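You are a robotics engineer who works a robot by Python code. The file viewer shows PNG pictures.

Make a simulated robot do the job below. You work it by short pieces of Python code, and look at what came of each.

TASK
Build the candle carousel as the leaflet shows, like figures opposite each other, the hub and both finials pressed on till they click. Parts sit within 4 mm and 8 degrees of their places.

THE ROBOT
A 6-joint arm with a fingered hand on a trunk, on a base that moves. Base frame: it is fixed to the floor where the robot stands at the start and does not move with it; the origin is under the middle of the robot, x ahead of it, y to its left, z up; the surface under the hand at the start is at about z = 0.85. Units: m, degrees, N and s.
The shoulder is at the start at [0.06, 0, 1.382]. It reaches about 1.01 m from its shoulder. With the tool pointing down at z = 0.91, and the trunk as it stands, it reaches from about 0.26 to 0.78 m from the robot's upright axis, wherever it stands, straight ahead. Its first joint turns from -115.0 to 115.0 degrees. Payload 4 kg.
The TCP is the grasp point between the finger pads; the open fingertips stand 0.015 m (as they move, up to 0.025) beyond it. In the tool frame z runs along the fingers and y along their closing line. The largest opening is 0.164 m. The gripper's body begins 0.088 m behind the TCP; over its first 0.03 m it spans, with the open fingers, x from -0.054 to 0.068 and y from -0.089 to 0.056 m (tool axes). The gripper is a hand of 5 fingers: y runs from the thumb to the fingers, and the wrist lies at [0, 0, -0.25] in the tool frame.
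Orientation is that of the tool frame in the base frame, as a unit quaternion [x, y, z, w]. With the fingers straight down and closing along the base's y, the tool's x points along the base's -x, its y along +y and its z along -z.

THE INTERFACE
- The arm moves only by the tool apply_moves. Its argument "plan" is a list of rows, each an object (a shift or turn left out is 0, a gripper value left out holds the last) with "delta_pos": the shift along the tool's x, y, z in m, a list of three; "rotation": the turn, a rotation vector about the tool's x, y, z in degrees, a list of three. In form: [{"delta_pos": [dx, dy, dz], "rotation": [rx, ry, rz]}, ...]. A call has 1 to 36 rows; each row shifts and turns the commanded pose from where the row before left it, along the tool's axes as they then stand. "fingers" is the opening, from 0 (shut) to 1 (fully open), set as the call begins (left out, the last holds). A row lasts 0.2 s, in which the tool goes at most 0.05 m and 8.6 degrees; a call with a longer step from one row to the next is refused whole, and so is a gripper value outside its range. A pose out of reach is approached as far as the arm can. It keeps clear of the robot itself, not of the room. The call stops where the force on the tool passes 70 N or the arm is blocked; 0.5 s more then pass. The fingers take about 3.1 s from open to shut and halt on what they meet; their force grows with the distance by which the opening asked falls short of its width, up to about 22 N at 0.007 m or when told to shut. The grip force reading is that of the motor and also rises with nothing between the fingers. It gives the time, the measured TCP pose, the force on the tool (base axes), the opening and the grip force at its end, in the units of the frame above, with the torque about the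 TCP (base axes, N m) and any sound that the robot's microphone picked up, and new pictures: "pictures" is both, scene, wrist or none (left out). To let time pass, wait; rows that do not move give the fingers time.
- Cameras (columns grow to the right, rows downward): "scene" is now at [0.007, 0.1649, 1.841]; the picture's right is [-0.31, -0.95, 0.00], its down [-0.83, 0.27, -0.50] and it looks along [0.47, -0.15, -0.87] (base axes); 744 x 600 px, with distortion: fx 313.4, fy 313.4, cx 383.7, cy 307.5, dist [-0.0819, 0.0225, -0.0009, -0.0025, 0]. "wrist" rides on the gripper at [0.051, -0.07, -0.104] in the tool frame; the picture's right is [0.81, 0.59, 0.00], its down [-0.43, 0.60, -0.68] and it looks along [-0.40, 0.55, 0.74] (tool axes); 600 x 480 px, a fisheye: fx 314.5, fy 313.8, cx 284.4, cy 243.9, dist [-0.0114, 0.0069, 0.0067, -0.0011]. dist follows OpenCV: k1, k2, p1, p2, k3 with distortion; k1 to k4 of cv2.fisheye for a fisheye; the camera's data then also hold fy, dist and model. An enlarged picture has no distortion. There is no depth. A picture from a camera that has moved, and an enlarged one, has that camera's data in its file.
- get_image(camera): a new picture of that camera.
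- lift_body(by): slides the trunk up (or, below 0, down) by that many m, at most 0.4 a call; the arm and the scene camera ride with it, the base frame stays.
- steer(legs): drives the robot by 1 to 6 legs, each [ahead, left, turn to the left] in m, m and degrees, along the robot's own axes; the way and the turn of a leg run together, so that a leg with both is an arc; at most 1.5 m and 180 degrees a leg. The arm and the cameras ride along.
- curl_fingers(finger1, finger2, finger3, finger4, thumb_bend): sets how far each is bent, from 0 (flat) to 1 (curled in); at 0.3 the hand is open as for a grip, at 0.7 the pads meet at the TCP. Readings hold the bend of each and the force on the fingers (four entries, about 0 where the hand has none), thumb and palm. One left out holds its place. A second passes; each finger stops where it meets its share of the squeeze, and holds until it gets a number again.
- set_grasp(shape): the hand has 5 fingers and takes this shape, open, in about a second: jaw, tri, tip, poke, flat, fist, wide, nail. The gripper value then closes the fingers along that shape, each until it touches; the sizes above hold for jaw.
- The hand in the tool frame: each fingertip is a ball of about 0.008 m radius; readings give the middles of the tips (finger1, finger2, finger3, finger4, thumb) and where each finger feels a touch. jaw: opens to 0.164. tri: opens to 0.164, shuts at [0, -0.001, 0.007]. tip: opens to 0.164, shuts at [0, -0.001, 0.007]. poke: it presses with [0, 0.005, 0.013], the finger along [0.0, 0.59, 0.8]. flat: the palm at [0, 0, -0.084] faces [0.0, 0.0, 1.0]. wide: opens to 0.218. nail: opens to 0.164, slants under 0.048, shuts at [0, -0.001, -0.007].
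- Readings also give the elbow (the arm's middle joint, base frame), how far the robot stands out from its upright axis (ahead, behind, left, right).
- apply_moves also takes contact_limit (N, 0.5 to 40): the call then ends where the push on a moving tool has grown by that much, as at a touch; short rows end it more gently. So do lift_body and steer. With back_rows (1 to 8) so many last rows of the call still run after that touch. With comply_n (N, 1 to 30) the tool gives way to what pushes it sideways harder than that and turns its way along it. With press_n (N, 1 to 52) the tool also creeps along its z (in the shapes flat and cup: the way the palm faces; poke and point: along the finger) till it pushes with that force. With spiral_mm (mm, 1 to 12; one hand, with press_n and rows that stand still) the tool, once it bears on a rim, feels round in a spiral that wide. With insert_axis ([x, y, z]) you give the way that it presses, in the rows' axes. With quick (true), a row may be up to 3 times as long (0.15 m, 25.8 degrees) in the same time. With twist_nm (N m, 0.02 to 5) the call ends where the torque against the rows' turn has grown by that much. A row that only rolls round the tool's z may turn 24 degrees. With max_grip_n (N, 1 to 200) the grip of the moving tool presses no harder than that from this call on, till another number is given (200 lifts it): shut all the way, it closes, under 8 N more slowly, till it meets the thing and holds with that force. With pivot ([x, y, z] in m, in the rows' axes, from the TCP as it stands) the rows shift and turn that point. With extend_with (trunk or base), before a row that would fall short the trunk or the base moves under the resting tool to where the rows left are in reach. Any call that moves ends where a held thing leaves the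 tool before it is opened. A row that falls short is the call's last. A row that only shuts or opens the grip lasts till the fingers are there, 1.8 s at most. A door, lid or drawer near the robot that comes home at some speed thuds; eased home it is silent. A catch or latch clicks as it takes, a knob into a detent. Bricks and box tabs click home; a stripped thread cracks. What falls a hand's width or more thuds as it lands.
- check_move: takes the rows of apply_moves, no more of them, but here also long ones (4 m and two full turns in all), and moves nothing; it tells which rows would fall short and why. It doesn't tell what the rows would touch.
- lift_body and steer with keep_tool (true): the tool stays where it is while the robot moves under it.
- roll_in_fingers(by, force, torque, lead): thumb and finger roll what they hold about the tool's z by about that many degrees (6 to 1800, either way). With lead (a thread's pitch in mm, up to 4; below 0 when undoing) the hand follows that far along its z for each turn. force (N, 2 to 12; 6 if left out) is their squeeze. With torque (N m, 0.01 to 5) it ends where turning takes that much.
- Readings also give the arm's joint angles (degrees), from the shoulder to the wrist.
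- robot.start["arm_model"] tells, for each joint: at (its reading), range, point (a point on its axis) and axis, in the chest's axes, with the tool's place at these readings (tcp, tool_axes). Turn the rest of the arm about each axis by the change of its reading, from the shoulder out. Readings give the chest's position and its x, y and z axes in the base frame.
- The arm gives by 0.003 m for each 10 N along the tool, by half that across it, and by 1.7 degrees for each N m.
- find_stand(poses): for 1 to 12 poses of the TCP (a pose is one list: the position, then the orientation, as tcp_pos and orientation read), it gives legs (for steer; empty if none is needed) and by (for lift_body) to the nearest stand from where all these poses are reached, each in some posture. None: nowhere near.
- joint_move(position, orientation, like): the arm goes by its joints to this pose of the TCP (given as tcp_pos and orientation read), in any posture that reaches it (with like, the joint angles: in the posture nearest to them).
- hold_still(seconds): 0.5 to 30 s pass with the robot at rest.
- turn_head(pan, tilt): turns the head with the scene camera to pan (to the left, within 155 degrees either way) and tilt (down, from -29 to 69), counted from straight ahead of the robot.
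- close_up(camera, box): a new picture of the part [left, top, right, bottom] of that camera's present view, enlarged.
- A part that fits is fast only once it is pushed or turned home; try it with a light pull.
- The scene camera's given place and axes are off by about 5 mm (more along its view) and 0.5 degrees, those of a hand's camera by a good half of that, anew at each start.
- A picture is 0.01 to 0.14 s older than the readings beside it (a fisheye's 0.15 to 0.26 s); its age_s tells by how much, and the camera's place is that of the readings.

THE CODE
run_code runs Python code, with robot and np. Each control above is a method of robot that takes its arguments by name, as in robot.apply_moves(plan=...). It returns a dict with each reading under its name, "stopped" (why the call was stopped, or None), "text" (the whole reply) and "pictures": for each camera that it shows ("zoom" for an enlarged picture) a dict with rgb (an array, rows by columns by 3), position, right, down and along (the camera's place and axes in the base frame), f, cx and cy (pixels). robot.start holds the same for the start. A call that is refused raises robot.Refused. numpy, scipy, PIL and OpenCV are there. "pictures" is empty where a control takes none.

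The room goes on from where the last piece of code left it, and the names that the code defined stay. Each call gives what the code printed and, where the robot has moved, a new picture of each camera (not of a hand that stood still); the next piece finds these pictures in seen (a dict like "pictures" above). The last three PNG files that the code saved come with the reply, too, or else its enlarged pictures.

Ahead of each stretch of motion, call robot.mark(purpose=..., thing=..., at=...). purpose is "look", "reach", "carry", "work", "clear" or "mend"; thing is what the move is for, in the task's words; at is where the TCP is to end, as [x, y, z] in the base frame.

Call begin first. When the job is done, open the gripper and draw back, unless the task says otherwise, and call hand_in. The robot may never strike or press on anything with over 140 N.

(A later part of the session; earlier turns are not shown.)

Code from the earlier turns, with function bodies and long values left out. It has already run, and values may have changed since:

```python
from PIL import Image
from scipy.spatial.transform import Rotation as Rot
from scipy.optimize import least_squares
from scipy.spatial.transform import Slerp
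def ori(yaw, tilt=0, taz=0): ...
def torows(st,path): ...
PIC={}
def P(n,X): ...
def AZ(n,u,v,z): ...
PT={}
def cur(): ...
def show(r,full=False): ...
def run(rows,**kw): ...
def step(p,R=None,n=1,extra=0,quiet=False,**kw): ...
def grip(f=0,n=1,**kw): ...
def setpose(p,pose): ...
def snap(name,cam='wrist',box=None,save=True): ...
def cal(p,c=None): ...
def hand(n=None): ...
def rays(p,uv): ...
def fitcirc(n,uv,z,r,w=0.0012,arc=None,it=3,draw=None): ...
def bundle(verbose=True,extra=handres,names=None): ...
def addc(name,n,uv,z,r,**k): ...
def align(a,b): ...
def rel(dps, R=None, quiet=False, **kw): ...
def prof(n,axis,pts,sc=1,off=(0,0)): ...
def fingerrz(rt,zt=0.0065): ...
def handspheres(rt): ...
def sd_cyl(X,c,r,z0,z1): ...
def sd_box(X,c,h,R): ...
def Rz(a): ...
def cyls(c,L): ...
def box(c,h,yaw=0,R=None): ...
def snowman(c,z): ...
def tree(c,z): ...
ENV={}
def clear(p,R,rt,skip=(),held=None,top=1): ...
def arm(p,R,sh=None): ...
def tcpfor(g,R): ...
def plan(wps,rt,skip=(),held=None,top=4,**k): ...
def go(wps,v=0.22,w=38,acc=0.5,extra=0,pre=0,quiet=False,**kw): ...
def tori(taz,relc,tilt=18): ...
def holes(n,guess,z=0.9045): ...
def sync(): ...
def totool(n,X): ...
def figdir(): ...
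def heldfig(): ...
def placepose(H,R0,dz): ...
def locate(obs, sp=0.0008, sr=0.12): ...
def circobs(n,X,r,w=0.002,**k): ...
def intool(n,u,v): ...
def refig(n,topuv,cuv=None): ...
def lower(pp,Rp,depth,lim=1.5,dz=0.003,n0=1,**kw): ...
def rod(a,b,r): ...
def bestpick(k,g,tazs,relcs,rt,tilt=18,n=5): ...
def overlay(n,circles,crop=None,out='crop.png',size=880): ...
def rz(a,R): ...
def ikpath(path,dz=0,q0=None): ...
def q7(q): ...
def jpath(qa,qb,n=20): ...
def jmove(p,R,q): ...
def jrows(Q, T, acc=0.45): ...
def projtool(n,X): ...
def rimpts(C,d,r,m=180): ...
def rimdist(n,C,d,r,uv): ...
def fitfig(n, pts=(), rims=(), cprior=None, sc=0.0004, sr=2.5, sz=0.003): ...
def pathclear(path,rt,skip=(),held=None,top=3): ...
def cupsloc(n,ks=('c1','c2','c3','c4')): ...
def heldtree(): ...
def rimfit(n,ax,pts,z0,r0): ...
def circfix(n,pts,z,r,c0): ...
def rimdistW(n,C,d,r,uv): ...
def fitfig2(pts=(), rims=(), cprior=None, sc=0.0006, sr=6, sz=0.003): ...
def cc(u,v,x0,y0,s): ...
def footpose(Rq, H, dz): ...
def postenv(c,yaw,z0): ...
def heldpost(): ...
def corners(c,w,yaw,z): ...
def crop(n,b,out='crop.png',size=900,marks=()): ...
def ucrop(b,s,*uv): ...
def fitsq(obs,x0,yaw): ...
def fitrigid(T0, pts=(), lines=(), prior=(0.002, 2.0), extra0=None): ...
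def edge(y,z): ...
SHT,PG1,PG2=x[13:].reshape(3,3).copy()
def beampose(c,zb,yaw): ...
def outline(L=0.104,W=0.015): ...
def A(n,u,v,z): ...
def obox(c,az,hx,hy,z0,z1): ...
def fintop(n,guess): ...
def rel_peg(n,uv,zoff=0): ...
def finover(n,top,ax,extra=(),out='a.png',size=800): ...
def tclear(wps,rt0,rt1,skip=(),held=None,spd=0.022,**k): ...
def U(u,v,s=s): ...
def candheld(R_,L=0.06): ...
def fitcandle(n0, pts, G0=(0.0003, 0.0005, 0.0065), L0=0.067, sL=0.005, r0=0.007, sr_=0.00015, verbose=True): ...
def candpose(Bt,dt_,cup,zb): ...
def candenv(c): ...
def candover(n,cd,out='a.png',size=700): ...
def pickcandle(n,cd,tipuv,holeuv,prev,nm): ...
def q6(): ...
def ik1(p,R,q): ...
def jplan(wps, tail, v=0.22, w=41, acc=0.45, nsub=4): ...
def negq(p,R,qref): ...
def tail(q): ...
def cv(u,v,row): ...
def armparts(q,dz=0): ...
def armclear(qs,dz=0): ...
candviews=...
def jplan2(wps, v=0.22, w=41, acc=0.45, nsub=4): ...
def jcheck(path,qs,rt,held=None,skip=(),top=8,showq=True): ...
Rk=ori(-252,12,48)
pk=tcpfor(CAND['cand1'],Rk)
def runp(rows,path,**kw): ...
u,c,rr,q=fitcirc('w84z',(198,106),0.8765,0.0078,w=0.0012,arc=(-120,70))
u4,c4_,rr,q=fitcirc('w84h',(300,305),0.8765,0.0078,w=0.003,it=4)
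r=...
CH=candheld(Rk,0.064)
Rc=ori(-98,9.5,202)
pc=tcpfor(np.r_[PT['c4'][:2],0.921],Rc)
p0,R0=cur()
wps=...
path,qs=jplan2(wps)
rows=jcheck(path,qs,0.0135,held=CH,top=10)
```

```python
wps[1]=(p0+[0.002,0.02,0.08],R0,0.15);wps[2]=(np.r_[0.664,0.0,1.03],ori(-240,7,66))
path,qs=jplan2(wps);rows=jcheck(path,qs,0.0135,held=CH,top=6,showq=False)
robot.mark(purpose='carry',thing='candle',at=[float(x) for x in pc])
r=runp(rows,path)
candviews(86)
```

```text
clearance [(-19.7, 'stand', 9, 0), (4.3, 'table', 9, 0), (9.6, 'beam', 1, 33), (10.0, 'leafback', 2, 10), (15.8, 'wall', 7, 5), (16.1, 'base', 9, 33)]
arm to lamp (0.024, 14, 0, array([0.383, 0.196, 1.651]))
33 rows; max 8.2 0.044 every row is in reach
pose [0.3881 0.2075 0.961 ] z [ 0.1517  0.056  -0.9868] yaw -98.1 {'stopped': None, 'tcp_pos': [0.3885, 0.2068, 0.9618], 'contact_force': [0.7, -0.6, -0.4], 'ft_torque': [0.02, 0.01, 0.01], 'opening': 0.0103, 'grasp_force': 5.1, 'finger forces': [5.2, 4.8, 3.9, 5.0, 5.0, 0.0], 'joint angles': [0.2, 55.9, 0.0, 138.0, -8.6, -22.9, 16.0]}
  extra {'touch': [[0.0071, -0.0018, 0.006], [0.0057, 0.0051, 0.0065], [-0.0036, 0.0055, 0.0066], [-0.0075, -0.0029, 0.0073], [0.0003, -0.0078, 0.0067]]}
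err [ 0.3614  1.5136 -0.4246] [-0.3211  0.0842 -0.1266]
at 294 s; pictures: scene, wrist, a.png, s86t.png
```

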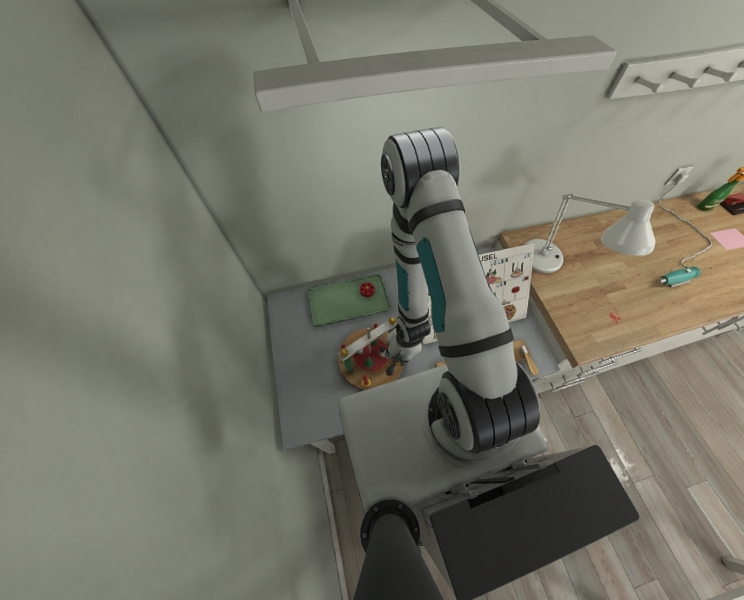

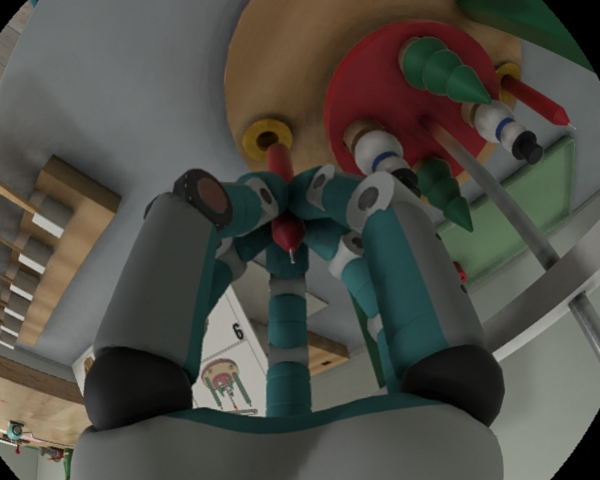

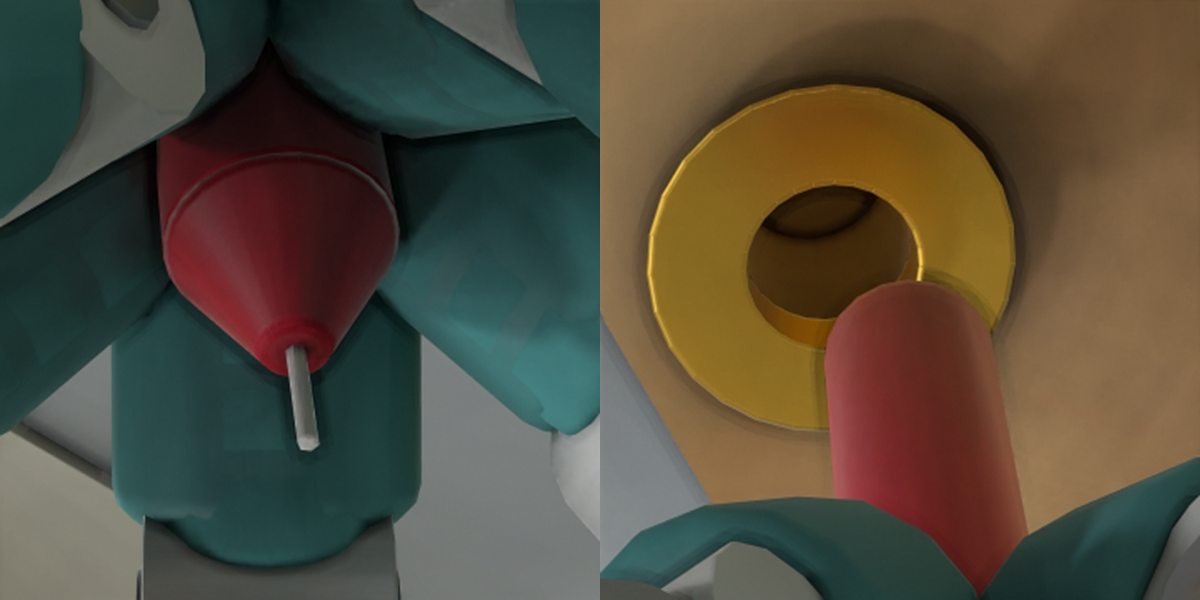

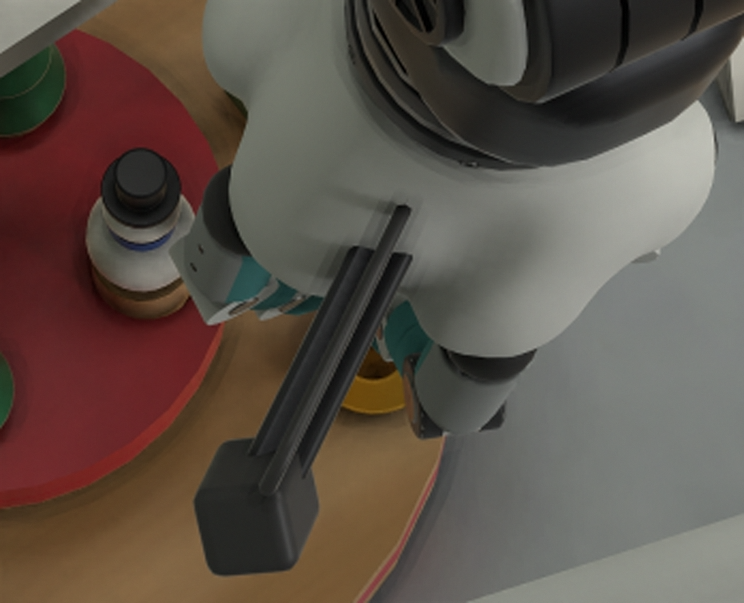

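```python
snap('w86r','wrist',box=[0,150,130,350],save=False)
obs=[circobs('w86b',PT['c4'],0.0076,w=0.0025)]
locate(obs,sr=0.05)
pts=[('w86t','tip',307,443)]+[('w86t','sh',u,v) for u,v in[(168,230),(190,192),(240,163),(295,155),(350,166),(386,196)]]+[('w86t','sil',u,v) for u,v in[(157,150),(163,245),(384,140),(398,215)]]
pts+=[('w86b','bot',u,v) for u,v in[(232,325),(252,303),(283,285),(320,280),(355,291),(383,318)]]+[('w86b','sil',u,v) for u,v in[(225,360),(235,490),(392,345),(427,525)]]
Bt2,dt2=fitcandle('w86t',pts,L0=0.0722,sL=0.0005)
pp,Rp=candpose(Bt2,dt2,'c4',0.881);print(pp,Rp.apply([0,0,1]),[clear(pp-[0,0,z],Rp,0.0135,top=2) for z in(0,0.022)],clear(pp-[0,0,0.022],Rp,0.021,top=3))
```

```text
w86b [232.6 268.1] [0.3896 0.2066 0.8765] 7.51 0.78
locate ('wrist', 150) [-0.68 -0.21 -0.22] [-0.    0.01 -0.  ] res mm [0.04]
shoulder [0.3874 0.2072 0.9633] tilt deg [4.16 1.61] L 0.0724 r 0.00702 bottom [0.3927 0.2092 0.8911] 
 res [ 0.7  0.8  0.1  0.5  0.5 -0.3 -0.6  0.2  0.4 -0.5  0.5  0.8  0.6  0.8 -0.4 -0.2  0.2  0.1 -0.  -0.6 -0.2 -0.9 -0.4  2.2  1.2  0.2 -0.8  0.3  0.2] 
 sd [0.42 0.28 0.49 0.21 0.17 0.5  0.05]
[0.3886 0.2065 0.9508] [ 0.0795  0.028  -0.9964] [[(4.9, 'beam', 1), (10.4, 'finB', 5)], [(5.0, 'beam', 5), (10.4, 'finB', 5)]] [(5.0, 'beam', 5), (9.0, 'figC', 1), (10.4, 'finB', 5)]
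at 294 s; pictures: 678_zoom.png
```

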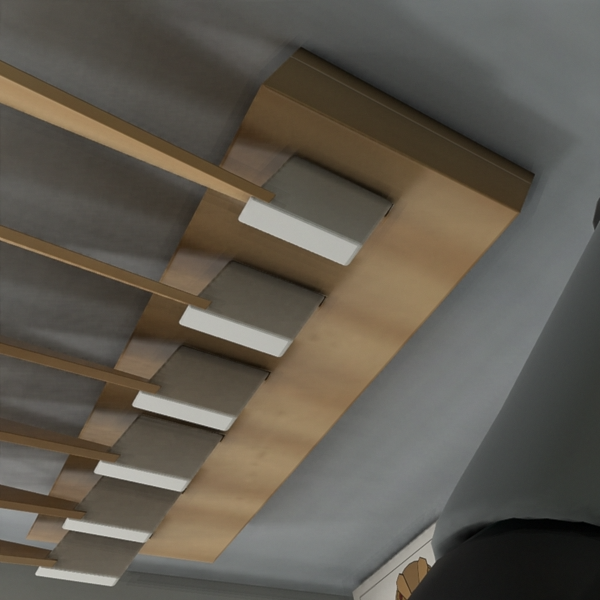

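```python
sync();p0,R0=cur()
dd=np.array([np.cos(np.radians(18))*np.sin(np.radians(1.3)),np.sin(np.radians(18))*np.sin(np.radians(1.3)),-1])
Rp=align(R0.apply(dt2),dd/np.linalg.norm(dd))*R0;pp=np.r_[PT['c4'][:2],0.881]-Rp.apply(Bt2)
print([clear(pp-[0,0,z],Rp,0.0135,top=2) for z in(0,0.022)])
r=lower(pp,Rp,0.027,lim=1.8,dz=0.003,n0=4)
snap('w87y','wrist',box=[208,100,348,285])
```

```text
[[(8.0, 'beam', 1), (14.1, 'finB', 5)], [(9.0, 'beam', 5), (12.6, 'figC', 1)]]
pose [0.3876 0.2067 0.9471] z [ 0.1056  0.0423 -0.9935] yaw -98.14 {'stopped': "stopped in row 7: the force on the tool changed by as much as was asked; the commanded pose now lies on the row's line, as far along as the tool got", 'tcp_pos': [0.3872, 0.2059, 0.9467], 'contact_force': [0.2, 0.1, -0.1], 'ft_torque': [-0.01, 0.01, -0.01], 'opening': 0.0102, 'grasp_force': 4.9, 'finger forces': [4.6, 5.2, 4.2, 4.3, 5.5, 0.0], 'joint angles': [-0.5, 57.8, 0.0, 135.2, -7.2, -19.3, 15.4]}
  extra {'touch': [[0.0072, -0.002, 0.0065], [0.0052, 0.0047, 0.0062], [-0.0042, 0.0046, 0.0054], [-0.0067, -0.0032, 0.0072], [-0.0003, -0.008, 0.0075]], 'stopped in row 7': "the force on the tool changed by as much as was asked; the commanded pose now lies on the row's line, as far along as the tool got"}
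  sank mm [ 0.5345  0.6921 -3.6661]
at 296 s; pictures: scene, wrist, w87y.png
```

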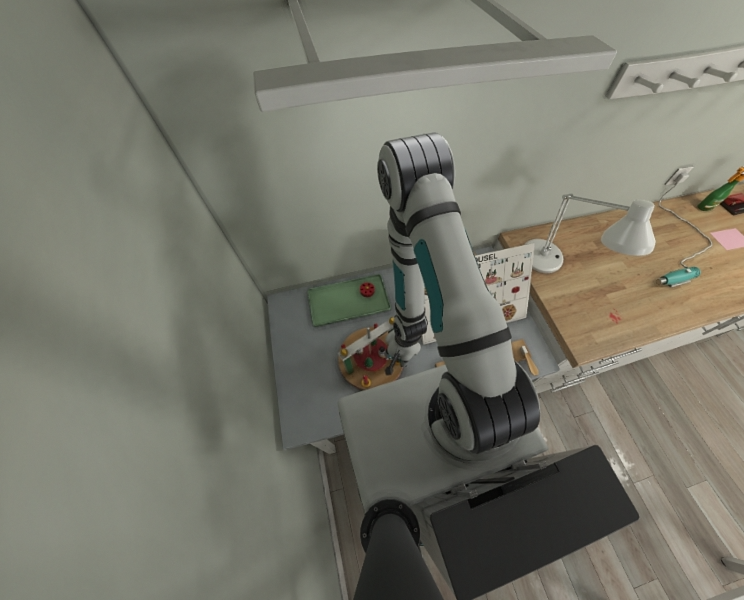

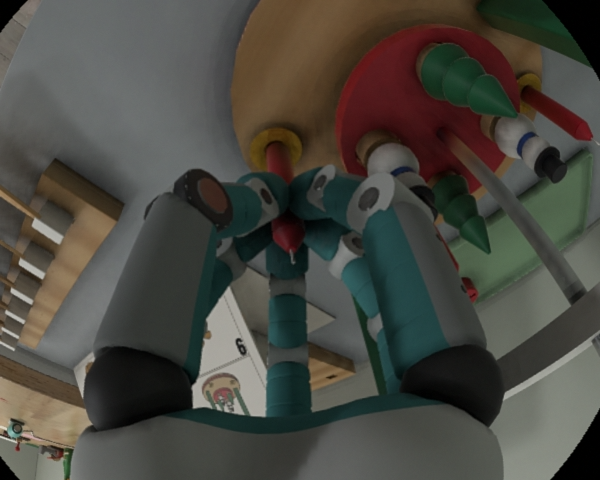

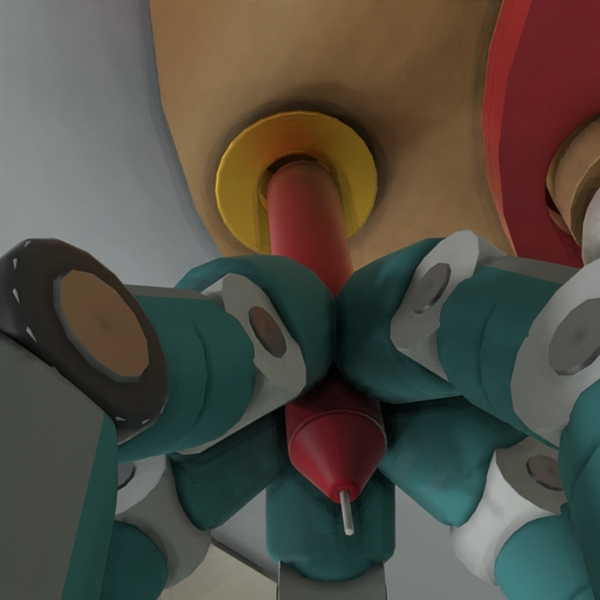

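```python
snap('w87b','wrist',box=[240,115,315,190],save=False)
u,c,rr,q=fitcirc('w87b',P('w87b',PT['c4']),0.8765,0.0156,w=0.003,it=4);print(u,c,rr,q)
locate([('w87b',PT['c4'],u[0],u[1])],sr=0.05)
hp,hR=hand('w87b');B=hp+hR.apply(Bt2);print(hp,B)
overlay('w87b',[(PT['c4'],0.0076,(0,255,0)),(PT['c4'],0.0156,(0,255,0)),(B,0.007,(0,0,255))],out='a.png',size=800)
```

```text
[293.0234 306.59  ] [0.3882 0.2073 0.8765] 0.015968421579519162 0.8055555555555556
locate ('wrist', 152) [ 0.38 -0.71  0.38] [-0.01 -0.01 -0.  ] res mm [0.05]
[0.388  0.2059 0.9475] [0.39   0.2069 0.8777]
at 296 s; pictures: a.png
```

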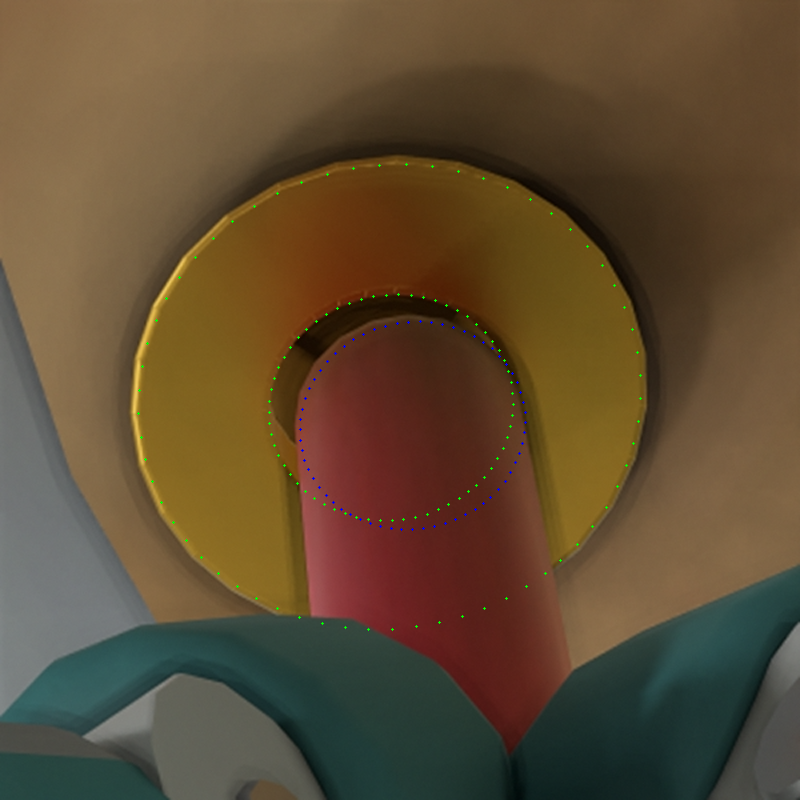

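```python
Bn=circfix('w87b',[U(u,v,800/600) for u,v in[(301,385),(325,348),(365,322),(410,314),(455,320),(492,342),(518,378)]],0.877,0.0069,B)
sync();p0,R0=cur();d=PT['c4']-Bn;d[2]=0.0008;print(d*1000)
r=lower(p0+d,R0,0.024,lim=1.8,dz=0.002,n0=2)
snap('w88y','wrist',box=[208,100,348,285])
```

```text
circle [0.3897 0.207 ] [ 1.7  1.  -0.2 -1.5 -0.5  0.4  2.2 -0.3  0.1]
[-0.9326 -0.6175  0.8   ]
pose [0.3865 0.2065 0.9276] z [ 0.1051  0.0426 -0.9935] yaw -98.16 {'stopped': "stopped in row 14: the force on the tool changed by as much as was asked; the commanded pose now lies on the row's line, as far along as the tool got", 'tcp_pos': [0.3863, 0.2061, 0.9279], 'contact_force': [-0.5, 0.0, 0.6], 'ft_torque': [0.02, 0.01, 0.01], 'opening': 0.0107, 'grasp_force': 5.2, 'finger forces': [4.9, 5.2, 3.9, 4.4, 5.9, 0.0], 'joint angles': [-0.4, 61.6, 0.0, 132.9, -6.8, -20.8, 14.9]}
  extra {'touch': [[0.0074, -0.002, 0.0059], [0.0039, 0.0045, 0.0062], [-0.0034, 0.0053, 0.0055], [-0.0063, -0.0031, 0.0073], [0.0002, -0.0075, 0.0067]], 'stopped in row 14': "the force on the tool changed by as much as was asked; the commanded pose now lies on the row's line, as far along as the tool got"}
  sank mm [ -0.5649   1.1681 -20.7532]
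at 299 s; pictures: scene, wrist, w88y.png
```

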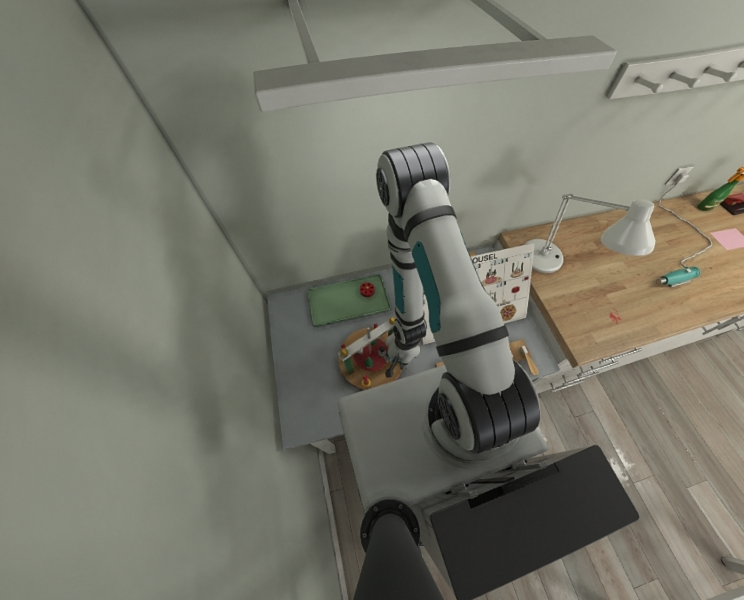

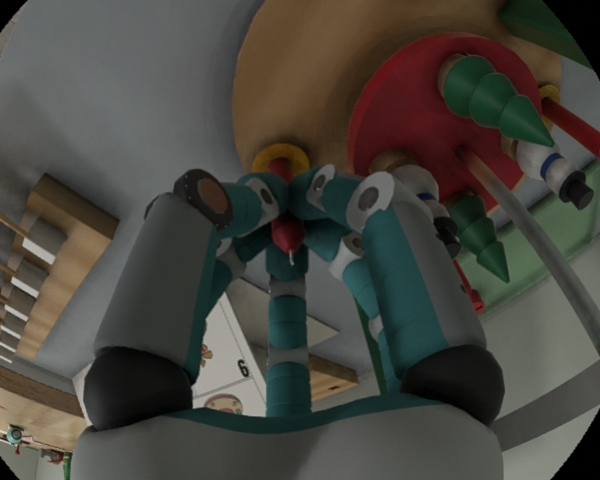

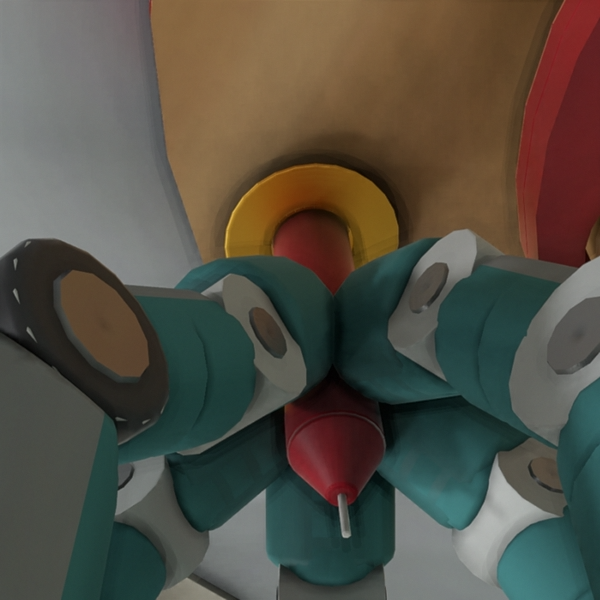

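```python
robot.mark(purpose='clear',thing='candle',at=[0.37,0.2,1.0])
r=grip(0.16,max_grip_n=200)
ENV['candle_c4']=candenv(PT['c4'])
snap('w89r','wrist',box=[0,165,130,365],save=False)
p0,R0=cur()
HUB=np.array([0.7076,0.224,0.874])
Rh=ori(-112)
wps=[(p0+[-0.003,-0.001,0.033],ori(-98,9,200),0.09),(np.r_[0.365,0.2,0.99],ori(-98,6,184),0.13),(np.r_[0.368,0.2,1.075],ori(-100,2,0),0.18,1),(np.r_[0.43,0.205,1.115],ori(-104,0)),(np.r_[0.53,0.22,1.105],ori(-108,0)),(np.r_[0.69,0.224,1.0],Rh),(np.r_[HUB[:2],0.935],Rh,0.14)]
path,qs=jplan2(wps);rows=jcheck(path,qs,0.0215);print(clear(np.r_[HUB[:2],0.8725],Rh,0.044,top=4))
```

```text
pose [0.3865 0.2065 0.9275] z [ 0.1053  0.0426 -0.9935] yaw -98.16 {'stopped': None, 'tcp_pos': [0.3864, 0.2061, 0.9278], 'contact_force': [-0.5, -0.3, -0.4], 'ft_torque': [0.03, 0.03, -0.01], 'opening': 0.0265, 'grasp_force': 0.1, 'finger forces': [0.1, 0.0, 0.0, 0.0, 0.0, 0.1], 'joint angles': [-0.4, 61.6, 0.0, 132.9, -6.7, -20.8, 14.9]}
  extra {'mean force': [-0.2, 0.04, 0.38]}
  tips [[0.0203, -0.0059, 0.0056], [0.012, 0.0167, 0.0065], [-0.0123, 0.0166, 0.0066], [-0.0195, -0.0073, 0.006], [0.0005, -0.0212, 0.0064]]
[[0, 61, 133, -7, -21, 15], [0, 56, 138, -7, -22, 14], [-1, 46, 143, -1, -13, 11], [-1, 32, 143, 0, 6, 12], [-2, 29, 135, 0, 17, 17], [-3, 37, 119, 0, 23, 21], [-3, 49, 103, 0, 28, 23], [-3, 62, 85, 0, 33, 24], [-3, 72, 73, 0, 35, 25], [-3, 76, 69, 0, 35, 25]]
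clearance [(3.5, 'candle_c4', 1, 1), (8.7, 'figC', 1, 0), (9.6, 'beam', 1, 2), (13.6, 'post1', 1, 0), (15.0, 'finB', 5, 0), (15.5, 'platform', 0, 0), (34.1, 'shaft', 0, 8), (34.6, 'hub', 2, 19)]
arm to lamp (0.025, 12, 0, array([0.385, 0.21 , 1.646]))
19 rows; max 3.15 0.044 every row is in reach
[(0.9, 'trayrim0', 1), (3.0, 'table', 0), (5.7, 'hub', 2), (13.9, 'trayrim1', 2)]
at 300 s; pictures: scene, wrist, 690_zoom.png
```

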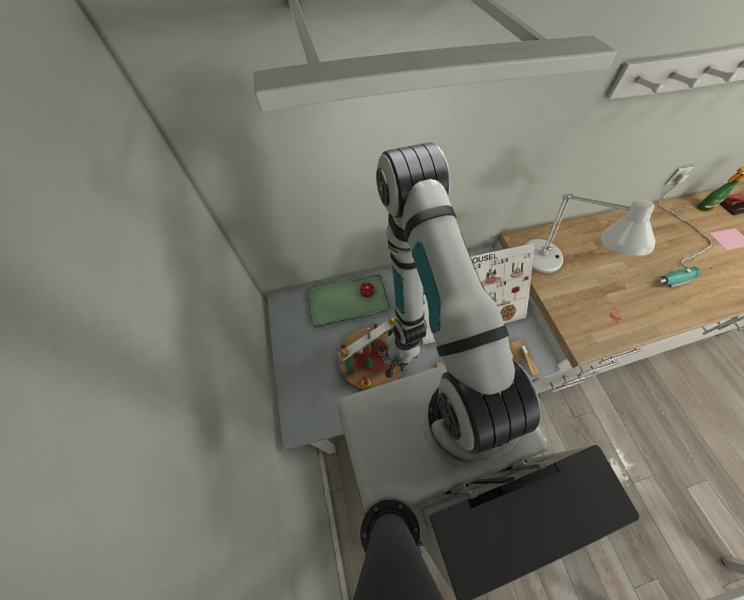

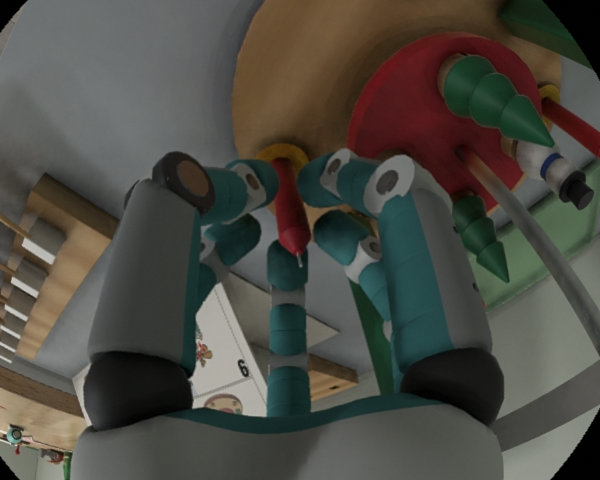

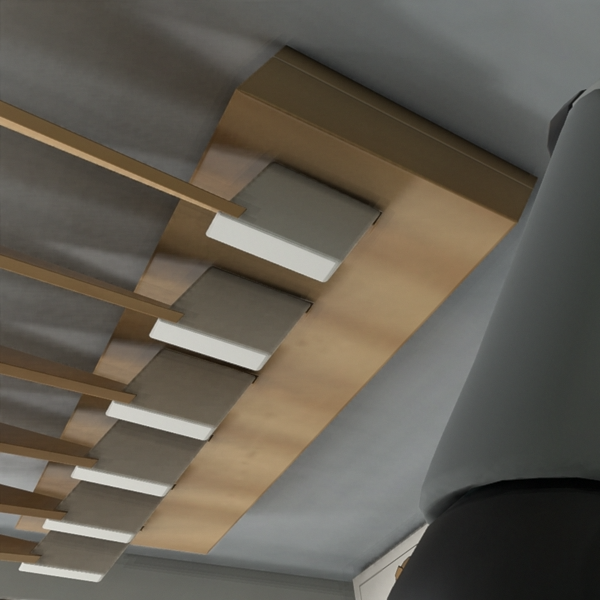

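```python
Rh=ori(-94)
wps=[(p0+[-0.002,-0.001,0.033],ori(-98,9,200),0.09),(np.r_[0.365,0.2,0.99],ori(-98,6,184),0.13),(np.r_[0.368,0.2,1.075],ori(-97,2,0),0.18,1),(np.r_[0.43,0.205,1.115],ori(-96,0)),(np.r_[0.53,0.22,1.105],ori(-95,0)),(np.r_[0.69,0.224,1.0],Rh),(np.r_[HUB[:2],0.935],Rh,0.14)]
path,qs=jplan2(wps);rows=jcheck(path,qs,0.0215,showq=False);print(clear(np.r_[HUB[:2],0.8725],Rh,0.044,top=4))
robot.mark(purpose='reach',thing='hub',at=[float(HUB[0]),float(HUB[1]),0.8725])
r=runp(rows,path)
snap('w90','wrist',save=False);snap('w90z','wrist',box=[228,95,348,205])
snap('s90','scene',box=[328,312,408,396])
```

```text
clearance [(3.7, 'candle_c4', 1, 1), (8.7, 'figC', 1, 0), (9.2, 'beam', 1, 2), (13.6, 'post1', 1, 0), (15.0, 'finB', 5, 0), (15.5, 'platform', 0, 0), (34.6, 'hub', 3, 19), (35.7, 'shaft', 0, 8)]
arm to lamp (0.025, 12, 0, array([0.385, 0.21 , 1.647]))
19 rows; max 3.06 0.044 every row is in reach
[(3.0, 'table', 0), (5.0, 'trayrim0', 2), (5.9, 'hub', 3), (7.2, 'trayrim1', 3)]
pose [0.7068 0.2239 0.9341] z [-0.0019 -0.0025 -1.    ] yaw -93.69 {'stopped': None, 'tcp_pos': [0.7071, 0.2239, 0.9344], 'contact_force': [-0.4, -0.3, 0.1], 'ft_torque': [0.04, -0.03, 0.04], 'opening': 0.0266, 'grasp_force': 0.2, 'finger forces': [0.0, 0.0, 0.0, 0.0, 0.0, 0.0], 'joint angles': [-2.9, 75.2, 0.0, 70.3, -0.1, 34.4, 6.6]}
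err [-0.7726 -0.0968 -0.9198] [-0.1419  0.1105  0.306 ]
at 305 s; pictures: scene, wrist, w90z.png, s90.png
```

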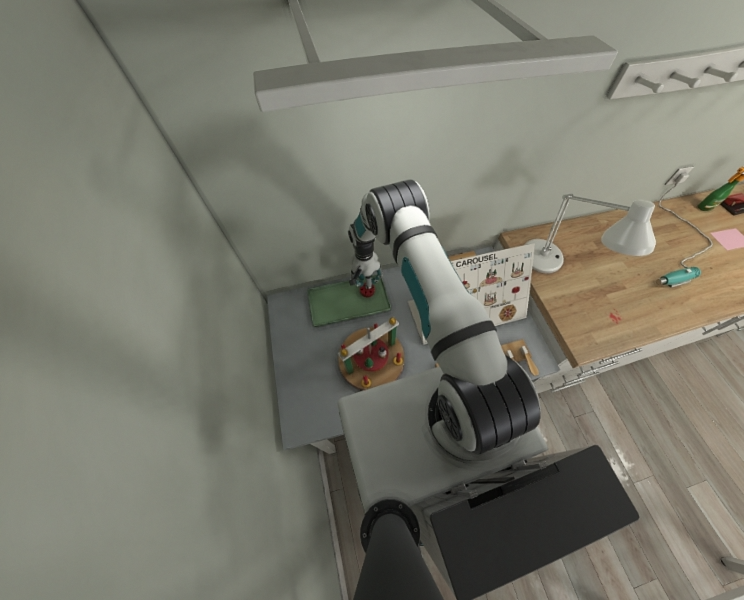

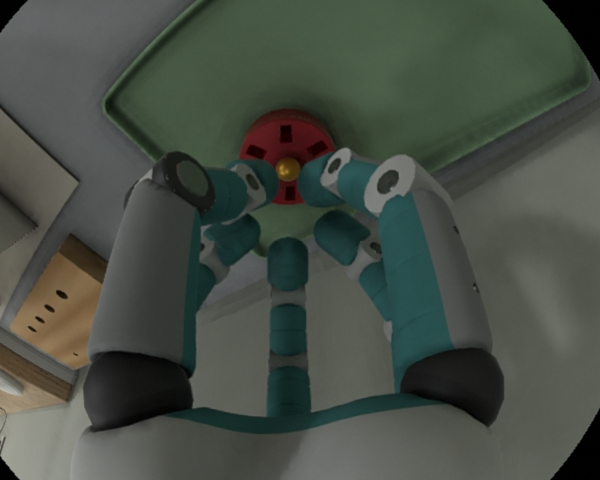

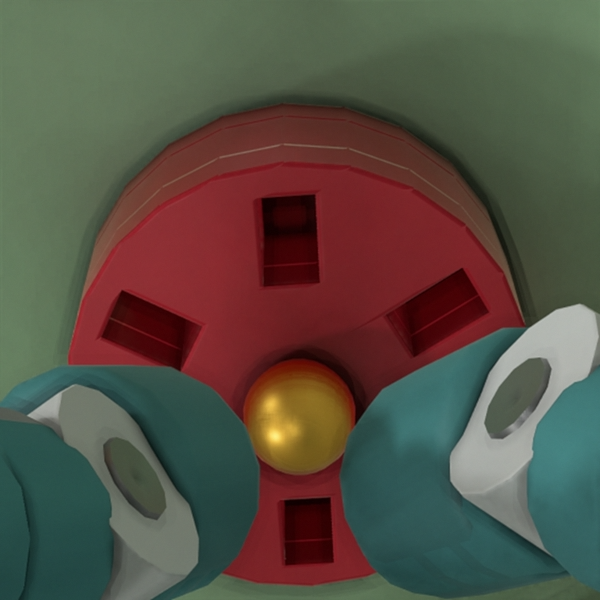

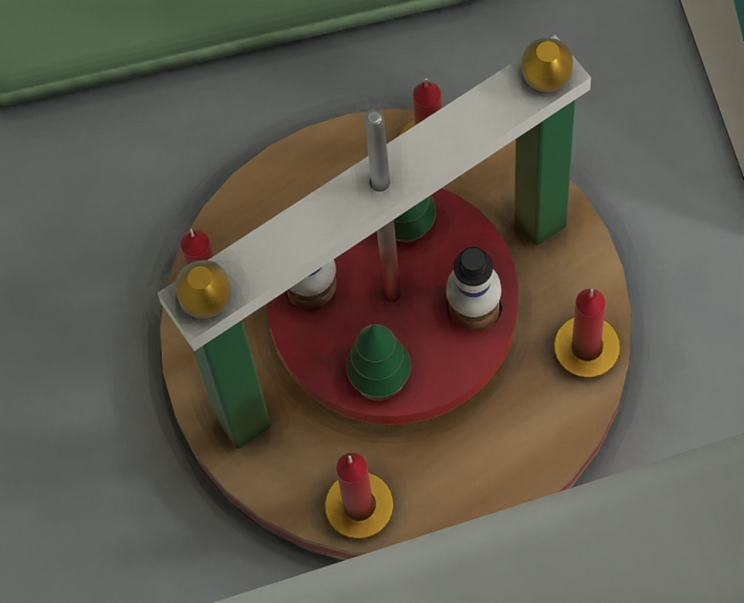

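```python
sl={0:[(254,196),(318,191),(322,283),(261,287)],1:[(121,290),(207,326),(186,368),(95,335)],5:[(385,313),(465,267),(491,311),(411,358)],3:[(281,499),(331,496),(333,563),(282,566)]}
C=np.array([np.mean([AZ('w90z',u,v,0.874) for u,v in sl[k]],0) for k in(0,1,5,3)])
s_=least_squares(lambda x:np.concatenate([C[i,:2]-x[:2]-x[2]*np.array([np.cos(x[3]+k*np.pi/3),np.sin(x[3]+k*np.pi/3)]) for i,k in enumerate((0,1,-1,3))])*1e3,[0.7076,0.224,0.02,2.5],x_scale=[.001,.001,.001,.01]);print(s_.x,np.degrees(s_.x[3]),np.round(s_.fun,2))
hc=s_.x[:2]
for k,kk in((0,0),(1,1),(5,-1),(3,3)):
    a=s_.x[3]+kk*np.pi/3;e=np.array([[np.cos(a),np.sin(a)],[-np.sin(a),np.cos(a)]]);print(k,np.round([e@(AZ('w90z',u,v,0.874)[:2]-hc)*1000 for u,v in sl[k]],1).tolist())
print('rim',[round(np.linalg.norm(AZ('w90z',u,v,0.874)[:2]-hc)*1000,1) for u,v in[(283,163),(350,165),(150,218),(83,295),(503,270),(300,584)]])
print('foot',[round(np.linalg.norm(AZ('w90z',u,v,0.854)[:2]-hc)*1000,1) for u,v in[(283,103),(345,107),(165,150)]])
print('ball',AZ('w90z',299,416,0.879))
uu=P('sfull',SHT);snap('s90t','scene',box=[uu[0]-8,uu[1]-5,uu[0]+8,uu[1]+12])
```

```text
[0.7077 0.2237 0.0201 2.5127] 143.96927403371268 [-0.05 -0.03  0.05  0.09 -0.04 -0.01  0.04 -0.06]
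0 [[25.5, 3.7], [25.6, -3.6], [14.7, -3.6], [14.6, 3.7]]
1 [[25.3, -3.1], [14.3, -3.5], [14.3, 2.7], [26.0, 3.6]]
5 [[14.7, 3.5], [25.5, 3.2], [25.5, -3.3], [14.4, -3.3]]
3 [[14.8, -3.2], [14.7, 3.5], [25.5, 3.3], [25.5, -3.7]]
rim [np.float64(28.9), np.float64(29.2), np.float64(28.5), np.float64(29.2), np.float64(29.1), np.float64(28.7)]
foot [np.float64(28.9), np.float64(28.9), np.float64(28.6)]
ball [0.7076 0.2237 0.879 ]
at 305 s; pictures: s90t.png
```

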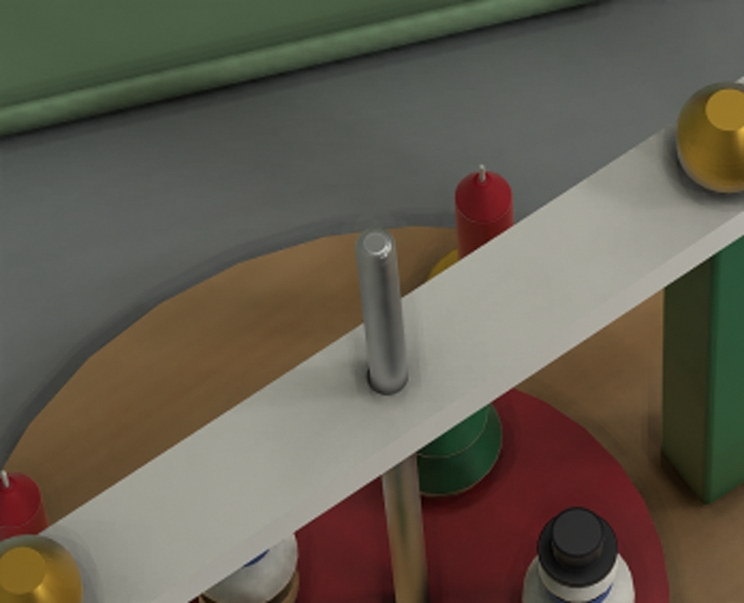

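```python
SHT=AZ('s90t',376,242,1.0948);print('shaft tip',SHT)
p0,R0=cur();tg=np.r_[hc,0.872]
fr=np.cumsum([0.003,0.005,0.007,0.009,0.011,0.011,0.009,0.005,0.002]);fr/=fr[-1]
sl_=Slerp([0,1],Rot.concatenate([R0,Rh]))
path=[(np.r_[(p0+(tg-p0)*min(1,2*t))[:2],p0[2]+(tg[2]-p0[2])*t],sl_(min(1,2*t))) for t in fr]
r=run(torows((p0,R0),path),fingers=0.43);show(r)
snap('w91z','wrist',box=[208,135,368,285])
```

```text
shaft tip [0.433  0.2894 1.0948]
pose [0.7082 0.2239 0.8724] z [-0.0033 -0.0025 -1.    ] yaw -94.29 {'stopped': None, 'tcp_pos': [0.7082, 0.2247, 0.8723], 'contact_force': [0.5, -0.6, -0.1], 'ft_torque': [0.0, 0.03, 0.0], 'opening': 0.0716, 'grasp_force': 0.1, 'finger forces': [0.0, 0.1, 0.0, 0.0, 0.1, 0.0], 'joint angles': [-2.9, 85.0, 0.0, 60.9, -0.1, 34.3, 7.1]}
at 307 s; pictures: scene, wrist, w91z.png
```

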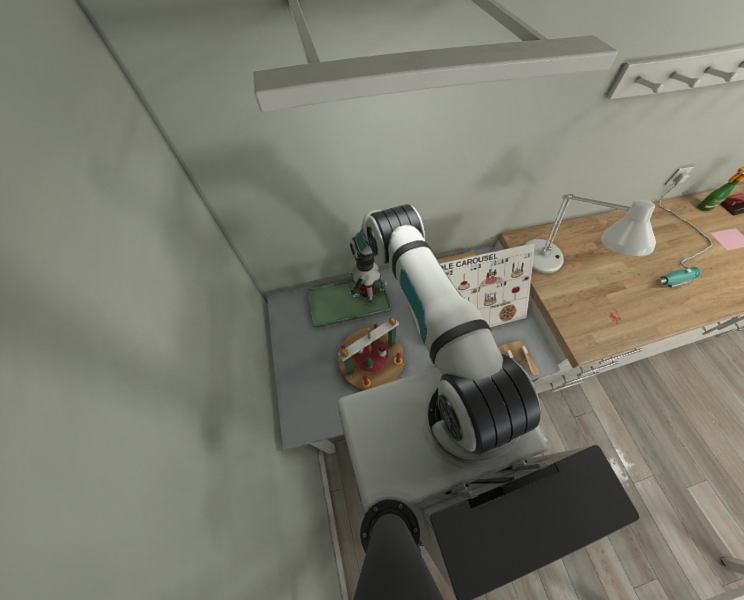

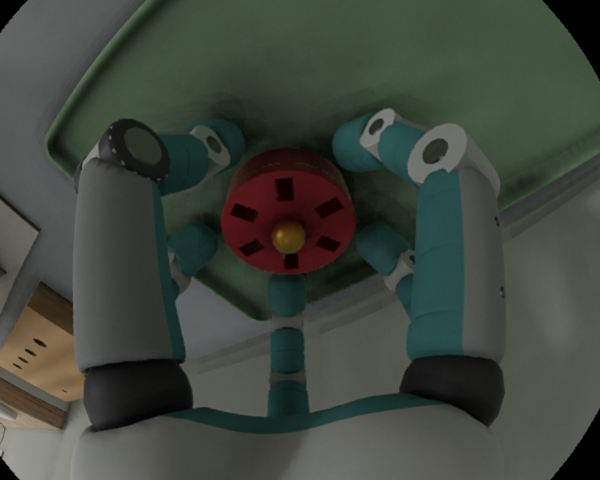

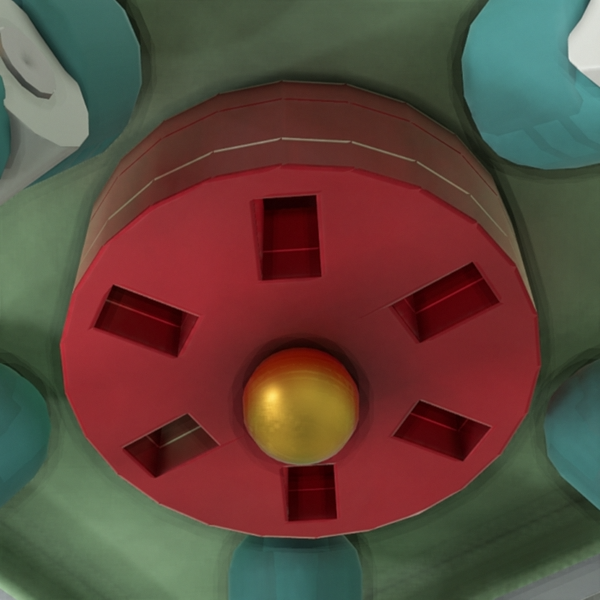

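```python
r=grip(0,max_grip_n=10)
if r['grasp_force']<7: r=grip(0)
snap('w92z','wrist',box=[208,135,368,285],save=False)
ENV.pop('hub',None)
p0,R0=cur();Rs=ori(-70.4)
HH=np.array([[0.02*np.cos(a),0.02*np.sin(a),0.008,0.010,9] for a in np.arange(0,6.28,0.5)])
wps=[(p0+[0,0,0.04],R0,0.12),(np.r_[0.60,0.25,1.09],ori(-84)),(np.r_[0.47,0.285,1.15],Rs),(np.r_[SHT[:2],1.148],Rs,0.12),(np.r_[SHT[:2],1.128],Rs,0.07)]
path,qs=jplan2(wps);rows=jcheck(path,qs,0.035,held=HH)
robot.mark(purpose='carry',thing='hub',at=[float(SHT[0]),float(SHT[1]),1.10])
r=runp(rows,path)
snap('w93','wrist',save=False);snap('w93z','wrist',box=[208,135,368,285],save=False)
Image.fromarray(np.hstack([PIC['w92z']['rgb'],PIC['w93z']['rgb']])).save('a.png')
snap('w93s','wrist',box=[248,90,328,170])
```

```text
pose [0.7084 0.2239 0.8727] z [-0.0035 -0.0021 -1.    ] yaw -94.29 {'stopped': None, 'tcp_pos': [0.7083, 0.2246, 0.8728], 'contact_force': [-0.8, 0.4, -0.9], 'ft_torque': [0.0, 0.0, 0.0], 'opening': 0.0529, 'grasp_force': 9.5, 'finger forces': [2.6, 2.9, 3.3, 2.4, 3.9, 0.0], 'joint angles': [-2.9, 84.9, 0.0, 60.9, -0.1, 34.2, 7.1]}
  extra {'mean force': [-0.15, -0.05, 0.21], 'touch': [[0.0277, -0.0088, 0.0066], [0.0182, 0.0245, 0.0074], [-0.0171, 0.0238, 0.0069], [-0.0258, -0.0081, 0.0072], [0.0002, -0.0284, 0.0065]]}
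  tips [[0.0339, -0.0115, 0.0066], [0.0209, 0.0302, 0.0068], [-0.021, 0.0285, 0.0062], [-0.0318, -0.0103, 0.0068], [-0.0003, -0.0333, 0.0071]]
[[-3, 85, 61, 0, 35, 7], [-3, 78, 68, 0, 34, 7], [-4, 65, 85, 0, 31, 4], [-6, 51, 100, 0, 29, 2], [-8, 39, 114, 0, 28, -2], [-12, 28, 127, 0, 25, -5], [-15, 23, 135, 0, 22, -5], [-16, 24, 136, 0, 19, -4]]
clearance [(0.6, 'table', 9, 0), (9.4, 'trayrim0', 1, 0), (13.7, 'trayrim1', 3, 0), (18.6, 'shaft', 9, 16), (46.6, 'trayrim2', 4, 0), (47.1, 'wall', 1, 0), (71.0, 'finB', 3, 16), (71.9, 'finA', 0, 16)]
arm to lamp (0.028, 6, 0, array([0.392, 0.223, 1.637]))
16 rows; max 3.76 0.044 every row is in reach
pose [0.432  0.2895 1.1279] z [ 0.0037  0.0017 -1.    ] yaw -70.4 {'stopped': None, 'tcp_pos': [0.4323, 0.2895, 1.1276], 'contact_force': [0.4, 1.0, -0.5], 'ft_torque': [-0.03, 0.03, 0.04], 'opening': 0.0529, 'grasp_force': 10.0, 'finger forces': [8.7, 9.2, 10.0, 6.7, 10.4, 0.0], 'joint angles': [-15.7, 24.7, 0.0, 136.7, 0.4, 18.4, -4.4]}
  extra {'touch': [[0.0284, -0.0087, 0.0066], [0.0185, 0.0242, 0.006], [-0.0168, 0.0241, 0.0062], [-0.0257, -0.0081, 0.0065], [0.0007, -0.026, 0.0056]]}
err [-1.0139  0.088  -0.0584] [ 0.0956 -0.2147 -0.0002]
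at 312 s; pictures: scene, wrist, a.png, w93s.png
```

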